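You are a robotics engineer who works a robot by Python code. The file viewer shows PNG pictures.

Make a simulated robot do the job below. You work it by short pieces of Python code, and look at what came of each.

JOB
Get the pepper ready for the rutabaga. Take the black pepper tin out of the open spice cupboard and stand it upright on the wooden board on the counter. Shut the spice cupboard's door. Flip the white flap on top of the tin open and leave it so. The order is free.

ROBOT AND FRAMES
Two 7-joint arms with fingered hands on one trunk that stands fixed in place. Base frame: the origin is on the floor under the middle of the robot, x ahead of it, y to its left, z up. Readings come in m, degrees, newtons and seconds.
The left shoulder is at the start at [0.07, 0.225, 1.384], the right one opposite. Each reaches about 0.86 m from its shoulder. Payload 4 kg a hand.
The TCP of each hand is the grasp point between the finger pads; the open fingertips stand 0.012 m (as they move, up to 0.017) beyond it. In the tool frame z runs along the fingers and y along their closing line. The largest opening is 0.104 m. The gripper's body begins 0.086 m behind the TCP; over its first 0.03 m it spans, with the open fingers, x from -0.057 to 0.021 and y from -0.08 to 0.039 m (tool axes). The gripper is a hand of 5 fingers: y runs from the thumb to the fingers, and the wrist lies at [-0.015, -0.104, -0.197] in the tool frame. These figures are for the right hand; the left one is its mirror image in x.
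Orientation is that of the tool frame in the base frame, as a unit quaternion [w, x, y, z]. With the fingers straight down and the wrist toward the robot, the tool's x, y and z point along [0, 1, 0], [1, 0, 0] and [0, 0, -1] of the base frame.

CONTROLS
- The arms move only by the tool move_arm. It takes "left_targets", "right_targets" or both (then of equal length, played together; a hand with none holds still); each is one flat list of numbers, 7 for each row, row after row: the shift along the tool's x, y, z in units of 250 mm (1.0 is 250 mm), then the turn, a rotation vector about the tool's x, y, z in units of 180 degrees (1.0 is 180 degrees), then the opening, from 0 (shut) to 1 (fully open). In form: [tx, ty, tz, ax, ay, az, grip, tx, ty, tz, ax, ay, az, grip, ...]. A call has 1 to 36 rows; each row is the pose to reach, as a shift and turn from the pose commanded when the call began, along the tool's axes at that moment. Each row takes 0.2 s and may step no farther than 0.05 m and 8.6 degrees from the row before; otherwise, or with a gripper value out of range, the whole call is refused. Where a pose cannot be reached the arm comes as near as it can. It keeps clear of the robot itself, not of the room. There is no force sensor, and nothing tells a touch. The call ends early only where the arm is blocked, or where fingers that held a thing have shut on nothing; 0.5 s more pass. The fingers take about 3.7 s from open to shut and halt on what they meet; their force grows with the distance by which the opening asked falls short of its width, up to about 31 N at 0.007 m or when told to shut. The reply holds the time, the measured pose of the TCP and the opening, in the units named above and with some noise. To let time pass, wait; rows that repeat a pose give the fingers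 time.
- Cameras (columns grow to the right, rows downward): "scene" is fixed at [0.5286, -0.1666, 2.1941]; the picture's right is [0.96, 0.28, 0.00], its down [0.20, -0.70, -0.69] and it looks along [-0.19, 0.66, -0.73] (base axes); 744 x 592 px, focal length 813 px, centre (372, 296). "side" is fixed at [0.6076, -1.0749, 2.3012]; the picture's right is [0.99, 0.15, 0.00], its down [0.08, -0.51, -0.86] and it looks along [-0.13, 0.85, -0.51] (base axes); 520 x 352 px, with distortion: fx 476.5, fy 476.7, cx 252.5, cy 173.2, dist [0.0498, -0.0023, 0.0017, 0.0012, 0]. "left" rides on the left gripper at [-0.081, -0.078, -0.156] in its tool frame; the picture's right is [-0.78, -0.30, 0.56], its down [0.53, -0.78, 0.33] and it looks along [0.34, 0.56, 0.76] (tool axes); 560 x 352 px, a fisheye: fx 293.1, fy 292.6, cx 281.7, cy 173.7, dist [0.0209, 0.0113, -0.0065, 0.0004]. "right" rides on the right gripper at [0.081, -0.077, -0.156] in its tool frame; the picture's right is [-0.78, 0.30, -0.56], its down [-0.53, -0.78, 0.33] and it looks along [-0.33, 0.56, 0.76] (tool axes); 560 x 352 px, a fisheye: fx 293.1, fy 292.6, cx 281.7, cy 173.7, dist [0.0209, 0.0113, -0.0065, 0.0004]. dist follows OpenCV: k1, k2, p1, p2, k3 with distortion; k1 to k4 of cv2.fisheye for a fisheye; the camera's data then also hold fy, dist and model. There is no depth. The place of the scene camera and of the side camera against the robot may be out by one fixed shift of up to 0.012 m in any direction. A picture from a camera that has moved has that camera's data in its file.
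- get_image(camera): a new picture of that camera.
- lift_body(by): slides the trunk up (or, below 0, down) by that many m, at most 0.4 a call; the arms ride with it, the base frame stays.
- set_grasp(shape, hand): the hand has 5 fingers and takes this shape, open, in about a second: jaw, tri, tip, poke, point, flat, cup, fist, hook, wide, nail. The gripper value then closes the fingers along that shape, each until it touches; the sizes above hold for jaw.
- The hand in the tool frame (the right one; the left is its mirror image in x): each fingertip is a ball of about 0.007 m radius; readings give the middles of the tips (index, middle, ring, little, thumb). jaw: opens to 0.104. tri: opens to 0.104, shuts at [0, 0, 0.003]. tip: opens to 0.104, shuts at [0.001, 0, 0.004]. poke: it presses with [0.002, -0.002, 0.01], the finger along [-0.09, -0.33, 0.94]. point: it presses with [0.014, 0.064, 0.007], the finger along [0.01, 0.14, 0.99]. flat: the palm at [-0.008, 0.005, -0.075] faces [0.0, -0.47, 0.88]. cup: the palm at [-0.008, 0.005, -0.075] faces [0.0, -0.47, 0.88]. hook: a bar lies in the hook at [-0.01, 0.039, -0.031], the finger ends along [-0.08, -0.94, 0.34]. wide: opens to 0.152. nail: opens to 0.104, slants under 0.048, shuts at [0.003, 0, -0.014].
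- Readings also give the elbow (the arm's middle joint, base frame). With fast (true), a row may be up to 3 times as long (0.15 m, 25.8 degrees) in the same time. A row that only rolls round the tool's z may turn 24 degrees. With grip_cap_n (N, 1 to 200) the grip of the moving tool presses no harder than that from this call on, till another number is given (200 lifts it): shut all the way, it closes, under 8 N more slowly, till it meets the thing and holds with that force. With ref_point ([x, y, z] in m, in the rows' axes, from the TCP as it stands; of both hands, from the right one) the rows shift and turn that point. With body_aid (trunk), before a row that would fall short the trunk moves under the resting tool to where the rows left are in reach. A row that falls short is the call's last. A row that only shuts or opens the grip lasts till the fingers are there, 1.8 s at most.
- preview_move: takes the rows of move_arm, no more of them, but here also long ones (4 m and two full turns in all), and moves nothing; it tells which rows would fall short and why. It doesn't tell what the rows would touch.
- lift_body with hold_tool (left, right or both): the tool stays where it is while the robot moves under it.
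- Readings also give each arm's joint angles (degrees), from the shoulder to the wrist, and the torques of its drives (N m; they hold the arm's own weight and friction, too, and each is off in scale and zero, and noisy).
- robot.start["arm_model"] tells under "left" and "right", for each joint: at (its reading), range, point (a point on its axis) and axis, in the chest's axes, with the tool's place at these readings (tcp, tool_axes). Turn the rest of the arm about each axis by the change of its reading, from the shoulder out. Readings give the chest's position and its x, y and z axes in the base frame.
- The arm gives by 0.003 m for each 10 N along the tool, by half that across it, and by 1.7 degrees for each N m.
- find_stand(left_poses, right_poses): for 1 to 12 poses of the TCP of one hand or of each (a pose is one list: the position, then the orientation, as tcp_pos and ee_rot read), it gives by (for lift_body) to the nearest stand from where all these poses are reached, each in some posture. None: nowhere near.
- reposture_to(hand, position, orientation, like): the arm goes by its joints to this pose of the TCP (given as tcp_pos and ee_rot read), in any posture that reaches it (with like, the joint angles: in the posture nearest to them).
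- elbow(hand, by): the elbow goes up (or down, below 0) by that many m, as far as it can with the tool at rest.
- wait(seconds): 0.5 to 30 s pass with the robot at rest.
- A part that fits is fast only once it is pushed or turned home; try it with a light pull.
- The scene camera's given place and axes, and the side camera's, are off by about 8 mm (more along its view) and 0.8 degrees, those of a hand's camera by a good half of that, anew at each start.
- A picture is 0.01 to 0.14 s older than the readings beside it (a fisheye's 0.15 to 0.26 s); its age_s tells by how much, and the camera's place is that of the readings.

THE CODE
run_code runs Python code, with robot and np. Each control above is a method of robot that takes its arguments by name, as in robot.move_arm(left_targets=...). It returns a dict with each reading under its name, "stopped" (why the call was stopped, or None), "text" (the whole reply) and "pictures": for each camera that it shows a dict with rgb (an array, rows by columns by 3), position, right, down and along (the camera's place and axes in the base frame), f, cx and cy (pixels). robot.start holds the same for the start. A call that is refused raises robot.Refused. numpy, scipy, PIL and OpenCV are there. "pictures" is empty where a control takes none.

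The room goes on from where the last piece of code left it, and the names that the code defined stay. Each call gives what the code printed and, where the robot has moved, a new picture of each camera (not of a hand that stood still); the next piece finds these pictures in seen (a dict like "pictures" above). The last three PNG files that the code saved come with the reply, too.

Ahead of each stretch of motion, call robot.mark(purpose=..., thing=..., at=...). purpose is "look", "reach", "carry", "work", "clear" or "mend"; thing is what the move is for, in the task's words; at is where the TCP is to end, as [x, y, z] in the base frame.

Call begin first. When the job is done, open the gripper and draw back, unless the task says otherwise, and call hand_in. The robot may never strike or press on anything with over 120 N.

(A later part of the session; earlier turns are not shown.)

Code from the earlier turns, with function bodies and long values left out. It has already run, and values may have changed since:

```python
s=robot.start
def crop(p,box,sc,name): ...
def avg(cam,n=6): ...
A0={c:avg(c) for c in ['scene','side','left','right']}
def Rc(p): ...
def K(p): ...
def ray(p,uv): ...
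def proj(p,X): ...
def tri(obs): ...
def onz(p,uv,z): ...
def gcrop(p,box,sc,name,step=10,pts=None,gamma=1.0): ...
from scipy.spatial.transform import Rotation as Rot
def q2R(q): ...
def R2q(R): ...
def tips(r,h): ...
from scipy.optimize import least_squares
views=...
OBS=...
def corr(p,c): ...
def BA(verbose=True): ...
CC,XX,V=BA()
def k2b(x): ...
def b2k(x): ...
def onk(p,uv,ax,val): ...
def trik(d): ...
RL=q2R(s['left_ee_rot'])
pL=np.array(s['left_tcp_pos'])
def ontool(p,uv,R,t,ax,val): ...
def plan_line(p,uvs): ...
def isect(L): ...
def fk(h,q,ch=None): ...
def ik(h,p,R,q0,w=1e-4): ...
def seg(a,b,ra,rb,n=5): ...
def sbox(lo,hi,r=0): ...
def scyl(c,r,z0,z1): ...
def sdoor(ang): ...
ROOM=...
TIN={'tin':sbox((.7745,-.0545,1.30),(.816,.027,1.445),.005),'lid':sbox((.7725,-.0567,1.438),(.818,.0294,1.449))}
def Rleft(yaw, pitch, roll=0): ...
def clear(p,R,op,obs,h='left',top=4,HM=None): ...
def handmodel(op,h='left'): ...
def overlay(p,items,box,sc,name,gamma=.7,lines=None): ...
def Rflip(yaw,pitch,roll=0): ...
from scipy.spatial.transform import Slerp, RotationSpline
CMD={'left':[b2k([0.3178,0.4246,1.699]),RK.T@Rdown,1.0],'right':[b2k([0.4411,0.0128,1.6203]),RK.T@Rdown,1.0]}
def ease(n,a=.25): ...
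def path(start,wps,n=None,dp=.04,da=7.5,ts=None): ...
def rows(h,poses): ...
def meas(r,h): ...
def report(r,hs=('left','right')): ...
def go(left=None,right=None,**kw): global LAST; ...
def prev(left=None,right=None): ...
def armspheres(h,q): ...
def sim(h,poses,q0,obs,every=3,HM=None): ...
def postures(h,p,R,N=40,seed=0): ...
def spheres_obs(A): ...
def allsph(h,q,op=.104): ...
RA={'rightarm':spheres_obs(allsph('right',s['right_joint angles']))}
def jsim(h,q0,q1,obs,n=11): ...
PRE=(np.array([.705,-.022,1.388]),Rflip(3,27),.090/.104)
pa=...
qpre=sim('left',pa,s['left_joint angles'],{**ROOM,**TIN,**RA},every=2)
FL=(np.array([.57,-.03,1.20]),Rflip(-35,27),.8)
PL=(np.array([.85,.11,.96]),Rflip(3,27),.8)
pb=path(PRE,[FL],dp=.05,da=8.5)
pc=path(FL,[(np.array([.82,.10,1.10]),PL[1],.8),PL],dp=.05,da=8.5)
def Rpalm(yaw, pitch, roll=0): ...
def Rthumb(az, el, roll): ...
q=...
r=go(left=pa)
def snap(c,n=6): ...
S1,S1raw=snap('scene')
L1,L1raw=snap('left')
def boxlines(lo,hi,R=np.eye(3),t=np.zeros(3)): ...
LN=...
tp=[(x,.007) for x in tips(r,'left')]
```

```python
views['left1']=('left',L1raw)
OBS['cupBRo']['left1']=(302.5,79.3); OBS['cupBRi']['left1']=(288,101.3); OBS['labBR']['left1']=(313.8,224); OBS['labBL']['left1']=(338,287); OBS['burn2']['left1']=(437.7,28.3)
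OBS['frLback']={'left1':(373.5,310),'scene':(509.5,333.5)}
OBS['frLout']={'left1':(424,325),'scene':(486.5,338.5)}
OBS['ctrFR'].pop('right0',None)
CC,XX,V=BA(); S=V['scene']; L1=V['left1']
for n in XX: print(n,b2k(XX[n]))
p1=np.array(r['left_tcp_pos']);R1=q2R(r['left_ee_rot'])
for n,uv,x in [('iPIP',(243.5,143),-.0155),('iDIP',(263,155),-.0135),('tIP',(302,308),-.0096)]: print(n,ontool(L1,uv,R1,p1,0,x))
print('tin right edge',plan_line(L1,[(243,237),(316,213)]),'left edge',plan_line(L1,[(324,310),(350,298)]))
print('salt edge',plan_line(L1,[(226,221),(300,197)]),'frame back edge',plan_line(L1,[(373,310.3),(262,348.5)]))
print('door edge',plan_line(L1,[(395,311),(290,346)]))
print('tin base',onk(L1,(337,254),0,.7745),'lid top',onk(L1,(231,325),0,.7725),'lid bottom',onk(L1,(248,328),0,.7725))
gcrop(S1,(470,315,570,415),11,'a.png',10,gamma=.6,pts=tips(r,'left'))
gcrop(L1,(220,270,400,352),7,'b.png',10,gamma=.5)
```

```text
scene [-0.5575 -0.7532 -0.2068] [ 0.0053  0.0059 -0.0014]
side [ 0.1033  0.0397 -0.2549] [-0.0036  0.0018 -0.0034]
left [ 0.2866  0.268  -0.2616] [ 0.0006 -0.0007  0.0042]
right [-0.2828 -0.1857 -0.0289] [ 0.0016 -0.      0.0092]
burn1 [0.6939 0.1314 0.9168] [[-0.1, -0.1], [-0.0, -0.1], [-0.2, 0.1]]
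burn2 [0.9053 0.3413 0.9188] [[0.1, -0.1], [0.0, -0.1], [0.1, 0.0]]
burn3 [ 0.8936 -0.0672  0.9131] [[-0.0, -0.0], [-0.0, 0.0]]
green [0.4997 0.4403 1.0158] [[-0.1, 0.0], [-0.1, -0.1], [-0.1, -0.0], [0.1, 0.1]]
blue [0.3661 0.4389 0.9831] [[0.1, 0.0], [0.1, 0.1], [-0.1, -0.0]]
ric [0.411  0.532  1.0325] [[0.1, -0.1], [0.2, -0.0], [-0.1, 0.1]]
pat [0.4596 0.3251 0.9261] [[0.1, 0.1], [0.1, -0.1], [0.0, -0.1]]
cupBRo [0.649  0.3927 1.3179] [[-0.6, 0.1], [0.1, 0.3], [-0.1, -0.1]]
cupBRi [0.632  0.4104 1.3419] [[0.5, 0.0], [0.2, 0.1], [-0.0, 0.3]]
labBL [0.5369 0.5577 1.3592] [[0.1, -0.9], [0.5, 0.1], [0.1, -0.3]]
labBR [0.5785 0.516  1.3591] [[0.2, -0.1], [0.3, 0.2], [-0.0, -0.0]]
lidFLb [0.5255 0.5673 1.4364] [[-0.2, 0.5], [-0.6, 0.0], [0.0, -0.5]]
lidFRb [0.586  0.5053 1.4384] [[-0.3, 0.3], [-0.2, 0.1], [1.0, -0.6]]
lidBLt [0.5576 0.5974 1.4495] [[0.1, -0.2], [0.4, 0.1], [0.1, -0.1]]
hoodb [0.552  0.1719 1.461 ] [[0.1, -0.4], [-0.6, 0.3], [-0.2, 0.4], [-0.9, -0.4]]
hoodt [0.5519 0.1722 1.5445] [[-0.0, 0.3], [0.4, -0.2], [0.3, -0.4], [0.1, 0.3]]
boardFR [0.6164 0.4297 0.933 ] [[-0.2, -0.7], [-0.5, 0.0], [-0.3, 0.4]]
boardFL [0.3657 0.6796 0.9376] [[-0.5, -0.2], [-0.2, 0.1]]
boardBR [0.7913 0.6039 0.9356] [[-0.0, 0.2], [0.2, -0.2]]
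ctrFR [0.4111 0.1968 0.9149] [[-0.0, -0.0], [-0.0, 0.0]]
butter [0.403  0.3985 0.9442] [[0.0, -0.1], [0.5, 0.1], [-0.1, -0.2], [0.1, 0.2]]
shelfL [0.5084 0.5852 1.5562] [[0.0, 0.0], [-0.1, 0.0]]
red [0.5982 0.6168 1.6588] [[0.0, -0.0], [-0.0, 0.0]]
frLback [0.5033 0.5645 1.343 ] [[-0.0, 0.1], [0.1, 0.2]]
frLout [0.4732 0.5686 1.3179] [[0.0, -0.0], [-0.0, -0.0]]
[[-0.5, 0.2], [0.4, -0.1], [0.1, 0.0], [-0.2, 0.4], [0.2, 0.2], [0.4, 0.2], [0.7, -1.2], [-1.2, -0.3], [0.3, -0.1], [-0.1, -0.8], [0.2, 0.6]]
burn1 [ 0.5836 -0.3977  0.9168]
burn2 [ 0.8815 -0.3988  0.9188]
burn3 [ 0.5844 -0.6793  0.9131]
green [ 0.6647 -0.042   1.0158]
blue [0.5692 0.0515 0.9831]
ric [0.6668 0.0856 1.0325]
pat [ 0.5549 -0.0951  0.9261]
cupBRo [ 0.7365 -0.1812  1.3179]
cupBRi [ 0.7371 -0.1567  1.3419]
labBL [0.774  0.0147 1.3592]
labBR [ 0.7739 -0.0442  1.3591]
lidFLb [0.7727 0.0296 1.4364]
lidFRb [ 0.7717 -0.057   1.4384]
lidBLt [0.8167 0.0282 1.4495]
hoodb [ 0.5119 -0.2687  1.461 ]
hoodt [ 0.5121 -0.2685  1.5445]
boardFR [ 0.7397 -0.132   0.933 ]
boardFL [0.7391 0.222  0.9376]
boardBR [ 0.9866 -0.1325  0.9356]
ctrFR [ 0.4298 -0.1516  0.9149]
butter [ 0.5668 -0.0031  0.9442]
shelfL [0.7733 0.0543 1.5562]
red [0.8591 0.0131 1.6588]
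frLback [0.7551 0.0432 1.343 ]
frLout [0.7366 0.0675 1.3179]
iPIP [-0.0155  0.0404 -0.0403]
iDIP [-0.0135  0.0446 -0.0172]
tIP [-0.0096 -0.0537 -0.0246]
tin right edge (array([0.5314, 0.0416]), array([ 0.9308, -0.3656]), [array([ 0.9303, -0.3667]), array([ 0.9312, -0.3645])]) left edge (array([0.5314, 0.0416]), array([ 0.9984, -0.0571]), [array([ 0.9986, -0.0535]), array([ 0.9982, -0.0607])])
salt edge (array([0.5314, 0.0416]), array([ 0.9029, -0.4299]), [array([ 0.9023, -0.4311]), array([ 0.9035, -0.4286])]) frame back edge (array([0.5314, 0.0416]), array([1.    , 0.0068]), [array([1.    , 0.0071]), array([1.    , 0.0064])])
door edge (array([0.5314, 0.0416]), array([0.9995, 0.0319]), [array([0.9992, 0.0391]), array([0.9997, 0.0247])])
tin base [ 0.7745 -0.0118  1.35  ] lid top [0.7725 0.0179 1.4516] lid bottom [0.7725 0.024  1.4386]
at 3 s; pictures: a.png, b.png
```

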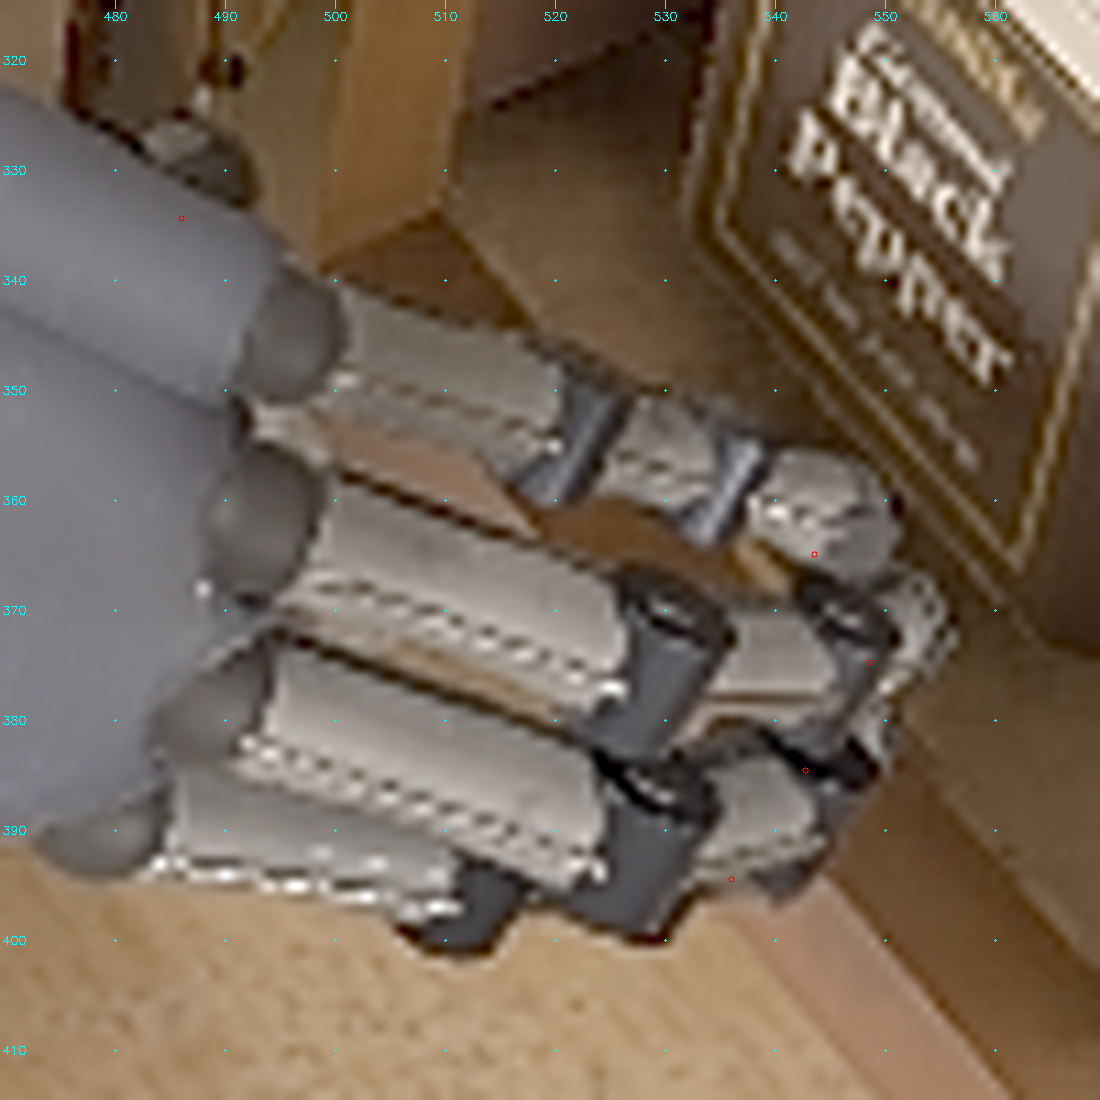

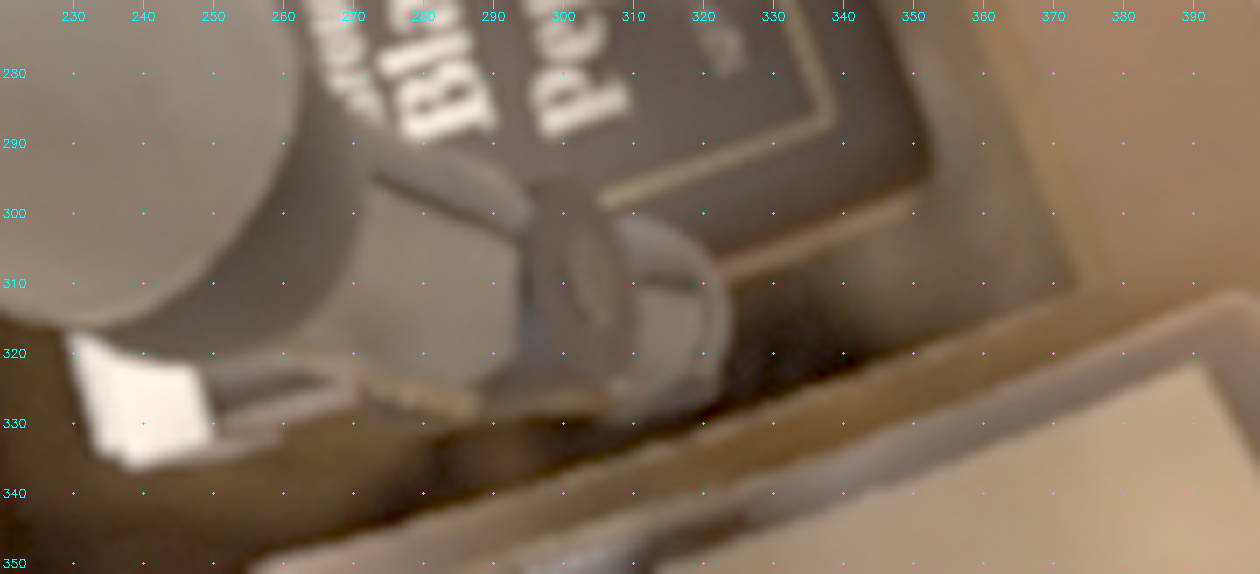

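```python
g=.0865/.104; RG=Rflip(4,27)
GR=(np.array([.787,-.017,1.3735]),RG,g)
us=[.712,.726,.741,.754,.764,.772,.778,.783,.786,.787]
pp=[]
for i,u in enumerate(us):
    v=np.interp(u,[.705,.755,.772,.783],[-.022,-.021,-.0185,-.017]); z=np.interp(u,[.705,.755,.772],[1.388,1.376,1.3735])
    pp.append((np.array([u,v,z]),Rflip(3+min(1,(i+1)/4),27),g))
robot.mark(purpose='reach',thing='black pepper tin',at=k2b(GR[0]).tolist())
r=go(left=pp)
S2,_=snap('scene'); L2,L2raw=snap('left')
tp=[(x,.007) for x in tips(r,'left')]
LN=boxlines((.774,-.0553,1.348),(.8155,.026,1.437))+boxlines((.772,-.0572,1.437),(.8175,.029,1.448))
overlay(L2,tp,(100,0,500,352),3,'a.png',lines=LN,gamma=.55)
overlay(S2,tp,(400,240,660,440),5,'b.png',lines=LN)
```

```text
t 5.6 stopped None chest [0.0001, 0.0018, 1.3843]
left k [ 0.7876 -0.0172  1.3725] err [ 0.0006 -0.0002 -0.001 ] [-0.26  0.09  0.31] open 0.0856 
  q [24.5, 70.3, 8.1, 106.8, 53.3, -62.6, -49.9] tq [7.14, 16.93, 6.17, 1.59, -0.38, 1.11, 0.0] elbow k [0.4743 0.2832 1.2944] 
  tips [[-0.0064, 0.0496, 0.0037], [0.0112, 0.0502, 0.0039], [0.0279, 0.0507, 0.0001], [0.0416, 0.0475, -0.0143], [-0.0006, -0.0509, 0.0021]]
at 6 s; pictures: scene, left, side, a.png, b.png
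```

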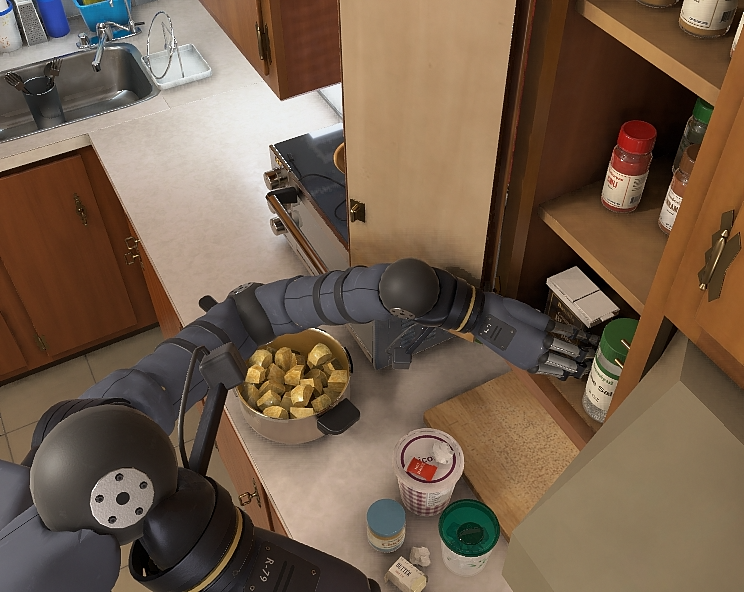

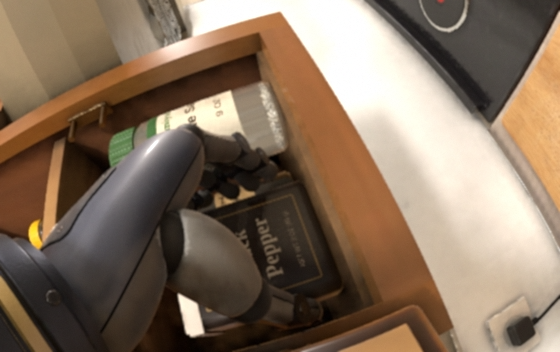

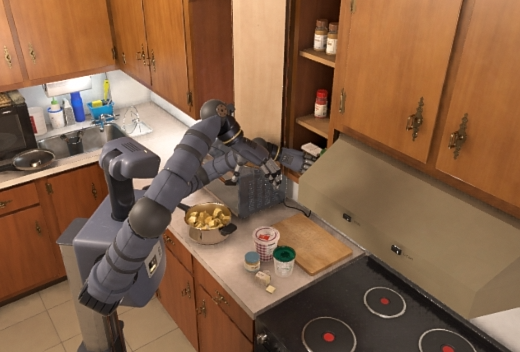

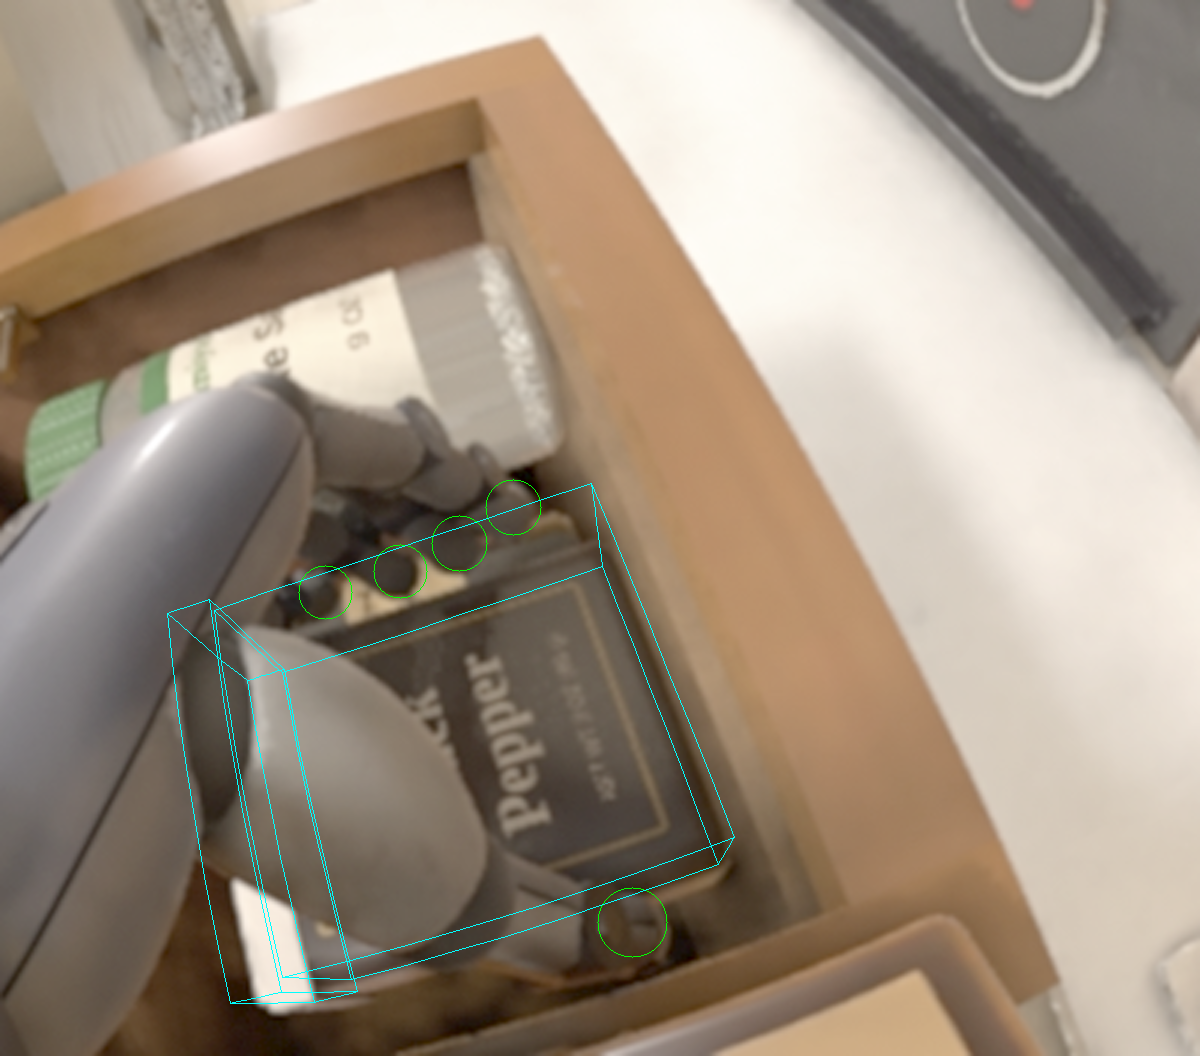

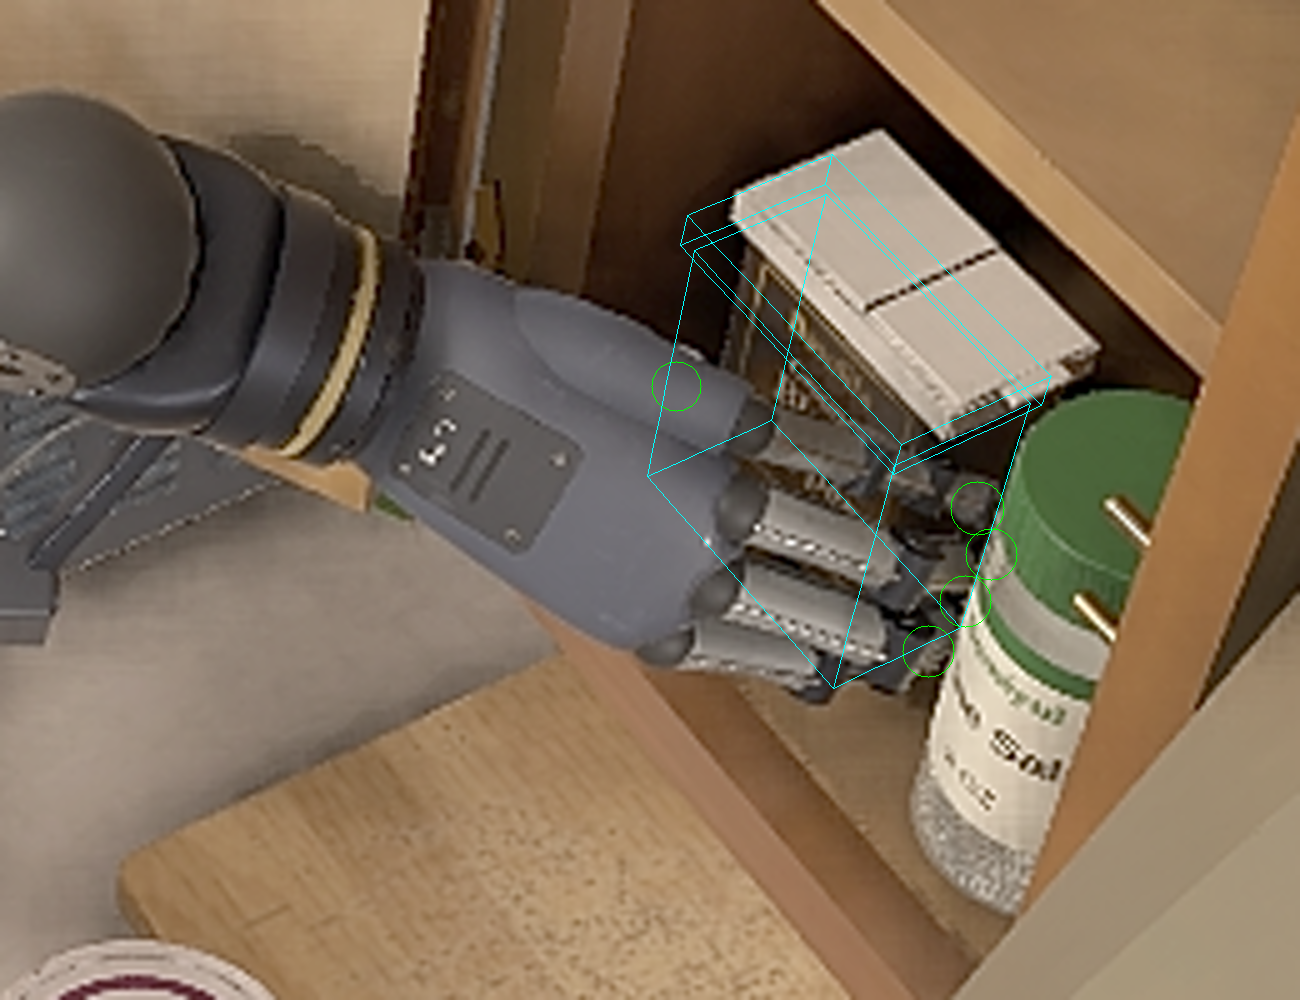

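```python
# tin frame: origin at base centre, axes as kitchen at start
T0=np.array([.7948,-.0143,1.348])
TP={'labBL':np.array([.774,.0147,1.3592])-T0,'labBR':np.array([.774,-.0442,1.3591])-T0}
for n,uv in dict(FLt=(537.5,282.5),BLt=(566,270.3),BRt=(610,314.5),hF=(562.5,307),hB=(589,295.3)).items(): TP[n]=onk(S,uv,2,1.4485)-T0
TP['FRb']=onk(S,(578.3,333.3),2,1.4375)-T0; TP['FLb']=onk(S,(536,288),2,1.4375)-T0
print(TP)
def fit_tin(obs,x0):
    def f(x):
        R=Rot.from_rotvec(x[3:]).as_matrix()
        return np.concatenate([proj(p,k2b(R@TP[n]+x[:3]))[0]-uv for p,n,uv in obs])
    o=least_squares(f,x0); print('tin',o.x[:3],'ypr',Rot.from_rotvec(o.x[3:]).as_euler('ZYX',degrees=True).round(1),'res',o.fun.round(1)); return o.x
cs=lambda x,y,box,sc:(box[0]+x/sc-.5,box[1]+y/sc-.5)
b=(400,240)
x2=fit_tin([(S2,'BLt',cs(880,128,b,5)),(S2,'BRt',cs(1101,347,b,5)),(S2,'FRb',cs(945,440,b,5)),(S2,'FLb',cs(729,218,b,5)),(S2,'hF',cs(865,308,b,5)),(S2,'hB',cs(997,250,b,5)),
 (L2,'labBL',cs(667,829,(100,0),3)),(L2,'labBR',cs(574,578,(100,0),3))],np.r_[T0,0,0,0])
Rt=Rot.from_rotvec(x2[3:]).as_matrix()
print((b2k(tips(r,'left'))-x2[:3])@Rt)
print('frame check',proj(L2,XX['cupBRi']),proj(L2,XX['cupBRo']),cs(476,99,(100,0),3),cs(541,36,(100,0),3))
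gcrop(L2,(170,130,370,352),5,'a.png',10,gamma=.5)
gcrop(S2,(530,290,630,400),10,'b.png',10,gamma=.5)
print(np.abs(S2['rgb'][320:420,600:630].astype(int)-A0['scene']['rgb'][320:420,600:630]).mean())
```

```text
{'labBL': array([-0.0208,  0.029 ,  0.0112]), 'labBR': array([-0.0208, -0.0299,  0.0111]), 'FLt': array([-0.0223,  0.0429,  0.1005]), 'BLt': array([0.0224, 0.043 , 0.1005]), 'BRt': array([ 0.0228, -0.0431,  0.1005]), 'hF': array([-0.0202, -0.0056,  0.1005]), 'hB': array([ 0.0206, -0.0056,  0.1005]), 'FRb': array([-0.022 , -0.042 ,  0.0895]), 'FLb': array([-0.0221,  0.0437,  0.0895])}
tin [ 0.8092 -0.0114  1.3462] ypr [0.3 1.9 0.1] res [-0.3  0.5 -0.1  0.2 -0.2 -0.4  0.3 -0.6  0.2 -0.  -0.4  0.7 -0.4 -0.7  0.2  0.9]
[[-0.0184 -0.0551  0.0186]
 [-0.0107 -0.0551  0.0344]
 [-0.007  -0.0552  0.0512]
 [-0.0144 -0.0523  0.0697]
 [-0.0244  0.0452  0.0237]]
frame check [[257.168   31.3256]] [[277.2597   9.9256]] (258.16666666666663, 32.5) (279.83333333333337, 11.5)
1.6485555555555556
at 6 s; pictures: a.png, b.png
```

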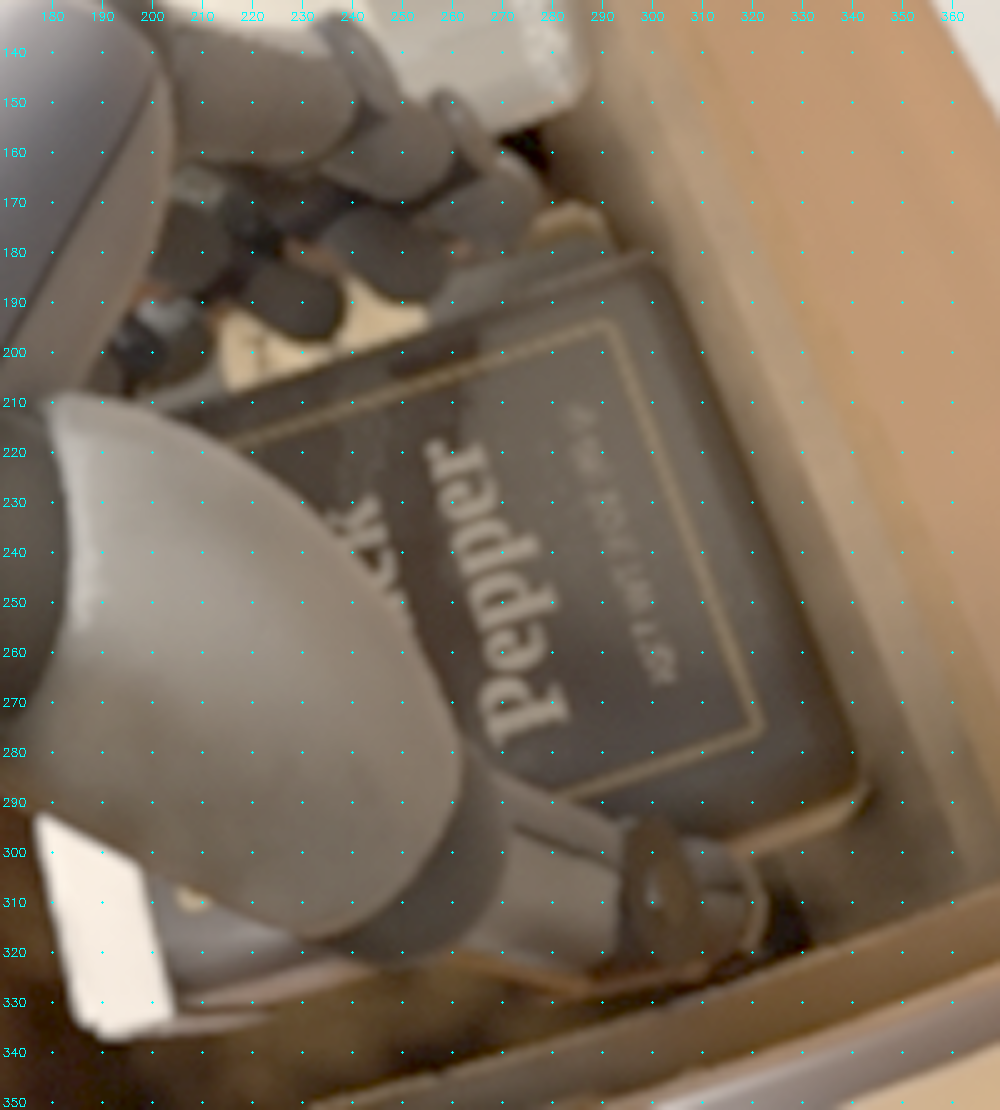

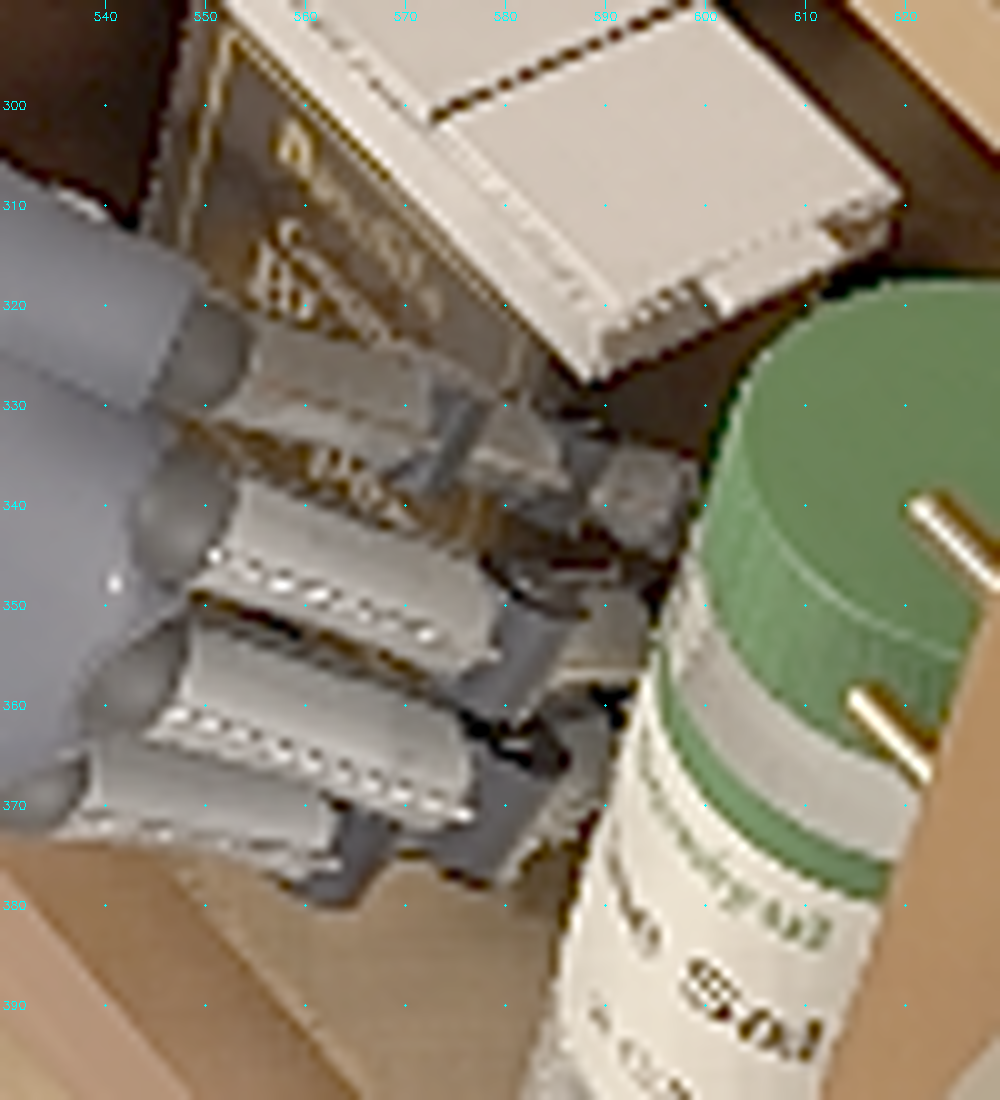

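```python
RR=q2R(s['right_ee_rot']); pR=np.array(s['right_tcp_pos'])
for n,uv,x in [('lMCP',(260.5,164),-.047),('lPIP',(266.5,175.3),-.052),('lDIP',(270.5,181),-.051),('rMCP',(264,160),-.03)]: print(n,ontool(V['side'],uv,RR,pR,0,x))
S1=corr(S1raw,CC['scene'])
for n,uv,x in [('lMCP',(496,345),.044),('lPIP',(522,353),.044),('lDIP',(535,357),.043),('ltip',(545,361.5),.042),('rMCP',(493.5,361),.028),('mMCP',(488.5,379),.01)]: print(n,ontool(S1,np.array(uv)-[1.5,-3],R1,p1,0,x))
for n,uv,x in [('tbase',(296,76),-.003),('tthenar',(298,97),-.003),('tMCP',(291,119),-.002),('tIP',(284,139),-.001)]: print(n,ontool(S,uv,RL,pL,0,x))
for n,uv,x in [('tbase',(229,68),-.003),('tthenar',(227.5,75),-.003),('tMCP',(225.3,82),-.002)]: print(n,ontool(V['side'],uv,RL,pL,0,x))
def handmodel(op,h='left'):
    d=(0.104-op)/2; P={}
    F={'index':[(-.011,.028,-.076),(-.008,.044,-.037),(-.006,.052,-.012),(-.006,.0585,.003)],
       'middle':[(.010,.031,-.078),(.012,.0635,-.039),(.012,.0645,-.010),(.011,.059,.004)],
       'ring':[(.029,.027,-.080),(.029,.058,-.043),(.0285,.062,-.015),(.028,.0595,0)],
       'little':[(.045,.016,-.081),(.044,.037,-.050),(.043,.049,-.032),(.0425,.0565,-.019)]}
    Wt={'index':[0,.3,.8,1],'middle':[0,.3,.75,1],'ring':[0,.3,.75,1],'little':[0,.5,.8,1]}
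    for n,J in F.items():
        J=np.array(J); J[:,1]-=d*np.array(Wt[n]); r=[.010,.009,.008,.007]
        if n=='little': J[:,2]+=.53*d*np.array(Wt[n]); r=[.009,.008,.0075,.007]
        P[n]=np.array(sum([seg(J[i],J[i+1],r[i],r[i+1],7) for i in range(3)],[]))
    J=np.array([(-.004,-.028,-.092),(-.003,-.036,-.068),(-.002,-.044,-.045),(-.001,-.0535,-.019),(0,-.0595,.002)]); J[:,1]+=d*np.array([0,-.1,-.1,.3,1]); r=[.011,.0155,.011,.0095,.008]
    P['thumb']=np.array(sum([seg(J[i],J[i+1],r[i],r[i+1],7) for i in range(4)],[]))
    P['palm']=np.array(sum([seg((x0,-.05,-.125),(x1,y1,-.084),.017,.013) for x0,x1,y1 in [(-.003,-.009,.022),(.015,.016,.024),(.036,.044,.01)]],[]))
    W=np.array([.015,-.104,-.197]); ax=np.array([0,.6,.8])
    P['wrist']=np.array(seg(W,W+.06*ax,.038,.034,4))
    P['cam']=np.array(seg((-.085,-.085,-.166),(-.02,-.078,-.16),.022,.010,4))
    if h=='right':
        for n in P: P[n][:,0]*=-1
    return P
ROOM['frameL']=sbox((.736,.0432,1.32),(.755,.068,2.2)); ROOM['floor']=sbox((.736,-.18,1.318),(1.05,.07,1.347))
TIN2={'tin':sbox((.789,-.0522,1.30),(.831,.0293,1.445)),'lid':sbox((.787,-.0545,1.437),(.833,.0316,1.449))}
print('now',clear(GR[0],GR[1],.086,{**ROOM,**TIN2},top=8))
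Rx=lambda a:Rot.from_euler('x',a,degrees=True).as_matrix()
Rz=lambda a:Rot.from_euler('z',a,degrees=True).as_matrix()
near={k:ROOM[k] for k in ['frameL','wallL','floor','salt','door']}
for roll in (4,7,10):
 for pitch in (20,24):
  for yaw in (-2,1):
    R=Rx(roll)@Rflip(yaw,pitch); u=.789+.010-(R@[0,-.049,.002])[0]
    best=max(((clear(np.array([u,v,1.375]),R,op,{**near,**TIN2},top=1)[0][0],v,op) for v in np.arange(-.016,-.005,.001) for op in (.092,.096,.1,.104)))
    p=np.array([u,best[1],1.375])
    print(roll,pitch,yaw,round(u,4),np.round(best,4),clear(p,R,best[2],{**near,**TIN2},top=7))
```

```text
lMCP [-0.047   0.0205 -0.0804]
lPIP [-0.052   0.0371 -0.0514]
lDIP [-0.051   0.0477 -0.0347]
rMCP [-0.03    0.0272 -0.0833]
lMCP [ 0.044   0.0157 -0.0743]
lPIP [ 0.044   0.0333 -0.0449]
lDIP [ 0.043   0.0414 -0.0284]
ltip [ 0.042   0.0496 -0.0174]
rMCP [ 0.028   0.0253 -0.0765]
mMCP [ 0.01    0.0356 -0.0823]
tbase [-0.003  -0.035  -0.0907]
tthenar [-0.003  -0.0348 -0.0688]
tMCP [-0.002  -0.0442 -0.0423]
tIP [-0.001  -0.054  -0.0166]
tbase [-0.003  -0.0279 -0.0939]
tthenar [-0.003  -0.0335 -0.0697]
tMCP [-0.002  -0.0418 -0.0445]
now [(-0.0024, 'thumb', 'tin'), (-0.0005, 'middle', 'salt'), (0.0007, 'little', 'tin'), (0.0025, 'ring', 'salt'), (0.0037, 'thumb', 'frameL'), (0.005, 'little', 'lid'), (0.0059, 'index', 'tin'), (0.0071, 'middle', 'tin')]
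4 20 -2 0.7954 [ 0.0003 -0.014   0.092 ] [(0.0003, 'middle', 'salt'), (0.0005, 'thumb', 'tin'), (0.0008, 'thumb', 'frameL'), (0.0016, 'ring', 'salt'), (0.0032, 'index', 'tin'), (0.0043, 'little', 'tin'), (0.0077, 'thumb', 'wallL')]
4 20 1 0.798 [-0.    -0.013  0.092] [(-0.0, 'middle', 'salt'), (0.0007, 'index', 'tin'), (0.001, 'thumb', 'tin'), (0.0017, 'little', 'tin'), (0.0018, 'thumb', 'frameL'), (0.0022, 'ring', 'salt'), (0.0066, 'thumb', 'wallL')]
4 24 -2 0.7955 [ 0.0003 -0.013   0.092 ] [(0.0003, 'thumb', 'frameL'), (0.0011, 'middle', 'salt'), (0.0014, 'thumb', 'tin'), (0.0018, 'little', 'tin'), (0.0023, 'index', 'tin'), (0.0026, 'ring', 'salt'), (0.006, 'little', 'lid')]
4 24 1 0.798 [-0.0002 -0.013   0.092 ] [(-0.0002, 'middle', 'salt'), (-0.0001, 'little', 'tin'), (0.0008, 'index', 'tin'), (0.0009, 'thumb', 'tin'), (0.0021, 'ring', 'salt'), (0.0022, 'thumb', 'frameL'), (0.0035, 'little', 'lid')]
7 20 -2 0.7954 [ 0.0006 -0.013   0.092 ] [(0.0006, 'thumb', 'frameL'), (0.0008, 'middle', 'salt'), (0.0011, 'thumb', 'tin'), (0.0012, 'ring', 'salt'), (0.0019, 'index', 'tin'), (0.0054, 'little', 'tin'), (0.0069, 'thumb', 'wallL')]
7 20 1 0.798 [ 0.0001 -0.011   0.096 ] [(0.0001, 'index', 'tin'), (0.0002, 'middle', 'salt'), (0.0007, 'thumb', 'frameL'), (0.0014, 'ring', 'salt'), (0.0028, 'thumb', 'wallL'), (0.0035, 'thumb', 'tin'), (0.0038, 'little', 'tin')]
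7 24 -2 0.7955 [ 0.0005 -0.013   0.092 ] [(0.0005, 'middle', 'salt'), (0.0009, 'thumb', 'tin'), (0.0011, 'ring', 'salt'), (0.0013, 'thumb', 'frameL'), (0.002, 'index', 'tin'), (0.0039, 'little', 'tin'), (0.0069, 'thumb', 'wallL')]
7 24 1 0.798 [-0.0001 -0.011   0.096 ] [(-0.0001, 'middle', 'salt'), (0.0002, 'index', 'tin'), (0.0013, 'ring', 'salt'), (0.0014, 'thumb', 'frameL'), (0.002, 'little', 'tin'), (0.0028, 'thumb', 'wallL'), (0.0034, 'thumb', 'tin')]
10 20 -2 0.7954 [ 0.0005 -0.012   0.092 ] [(0.0005, 'index', 'tin'), (0.0006, 'thumb', 'frameL'), (0.001, 'ring', 'salt'), (0.0014, 'middle', 'salt'), (0.0015, 'thumb', 'tin'), (0.0053, 'index', 'floor'), (0.0063, 'thumb', 'wallL')]
10 20 1 0.798 [-0.0003 -0.011   0.096 ] [(-0.0003, 'index', 'tin'), (-0.0003, 'middle', 'salt'), (0.0001, 'ring', 'salt'), (0.0017, 'thumb', 'frameL'), (0.003, 'thumb', 'tin'), (0.0032, 'thumb', 'wallL'), (0.005, 'index', 'floor')]
10 24 -2 0.7955 [ 0.0006 -0.012   0.092 ] [(0.0006, 'index', 'tin'), (0.0008, 'ring', 'salt'), (0.0011, 'middle', 'salt'), (0.0012, 'thumb', 'tin'), (0.0014, 'thumb', 'frameL'), (0.0051, 'little', 'tin'), (0.0053, 'index', 'floor')]
10 24 1 0.798 [-0.0007 -0.01    0.1   ] [(-0.0007, 'middle', 'salt'), (-0.0003, 'ring', 'salt'), (0.0002, 'thumb', 'wallL'), (0.0003, 'index', 'tin'), (0.0015, 'thumb', 'frameL'), (0.0046, 'index', 'floor'), (0.0046, 'thumb', 'tin')]
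at 6 s; pictures: none, as the robot has not moved
```

```python
g=.096/.104; RG=Rx(7)@Rflip(-1,22); G2=(np.array([.7965,-.0125,1.375]),RG,g)
sl=Slerp([0,1],Rot.from_matrix([GR[1],RG]))
pp=[(np.array([u,v,z]),sl(t).as_matrix(),g) for u,v,z,t in [(.7865,-.015,1.374,.15),(.786,-.0135,1.3745,.45),(.787,-.0128,1.375,.8),(.7905,-.0125,1.375,1),(.794,-.0125,1.375,1),(.7965,-.0125,1.375,1)]]
for p,R,_ in pp: print(clear(p,R,.096,{**near,**TIN2},top=6))
print(clear(G2[0],RG,.096,{'door':ROOM['door']}))
robot.mark(purpose='reach',thing='black pepper tin',at=k2b(G2[0]).tolist())
r=go(left=pp)
S3,_=snap('scene'); L3,L3raw=snap('left')
tp=[(x,.007) for x in tips(r,'left')]
def tinlines(p,R): return boxlines((-.0208,-.0407,0),(.0208,.0407,.0895),R,p)+boxlines((-.0225,-.043,.0895),(.0225,.043,.1005),R,p)
LN=tinlines(x2[:3],Rt)
overlay(L3,tp,(100,0,500,352),3,'a.png',lines=LN,gamma=.55)
overlay(S3,tp,(400,240,660,440),5,'b.png',lines=LN)
```

```text
[(-0.0018, 'middle', 'salt'), (0.0005, 'ring', 'salt'), (0.0008, 'thumb', 'frameL'), (0.0039, 'thumb', 'tin'), (0.005, 'little', 'tin'), (0.0065, 'thumb', 'wallL')]
[(-0.0007, 'thumb', 'frameL'), (-0.0005, 'middle', 'salt'), (0.0009, 'ring', 'salt'), (0.005, 'thumb', 'tin'), (0.005, 'thumb', 'wallL'), (0.0067, 'little', 'tin')]
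[(-0.0011, 'thumb', 'frameL'), (0.0001, 'middle', 'salt'), (0.0006, 'ring', 'salt'), (0.0045, 'thumb', 'wallL'), (0.0048, 'thumb', 'tin'), (0.0065, 'little', 'salt')]
[(-0.0004, 'thumb', 'frameL'), (-0.0, 'middle', 'salt'), (0.0002, 'ring', 'salt'), (0.0038, 'thumb', 'tin'), (0.0044, 'thumb', 'wallL'), (0.0049, 'index', 'tin')]
[(-0.0003, 'middle', 'salt'), (0.0001, 'ring', 'salt'), (0.0007, 'thumb', 'frameL'), (0.0029, 'thumb', 'tin'), (0.0034, 'index', 'tin'), (0.0044, 'thumb', 'wallL')]
[(-0.0006, 'middle', 'salt'), (0.0002, 'ring', 'salt'), (0.0012, 'thumb', 'frameL'), (0.0023, 'thumb', 'tin'), (0.0024, 'index', 'tin'), (0.0044, 'thumb', 'wallL')]
[(0.0193, 'wrist', 'door'), (0.0196, 'thumb', 'door'), (0.0245, 'palm', 'door'), (0.0535, 'cam', 'door')]
t 7.5 stopped None chest [-0.001, -0.0003, 1.3846]
left k [ 0.7929 -0.0134  1.377 ] err [-0.0036 -0.0009  0.002 ] [-0.16 -0.98  0.76] open 0.0941 
  q [22.1, 72.8, 8.3, 105.5, 56.3, -58.9, -60.6] tq [6.87, 18.13, 6.16, -0.42, -0.46, 1.05, 0.04] elbow k [0.4696 0.293  1.3089] 
  tips [[-0.0064, 0.0553, 0.0039], [0.0109, 0.0555, 0.0028], [0.0271, 0.0546, 0.0], [0.0429, 0.0523, -0.0164], [0.0006, -0.056, 0.0036]]
at 7 s; pictures: scene, left, side, a.png, b.png
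```

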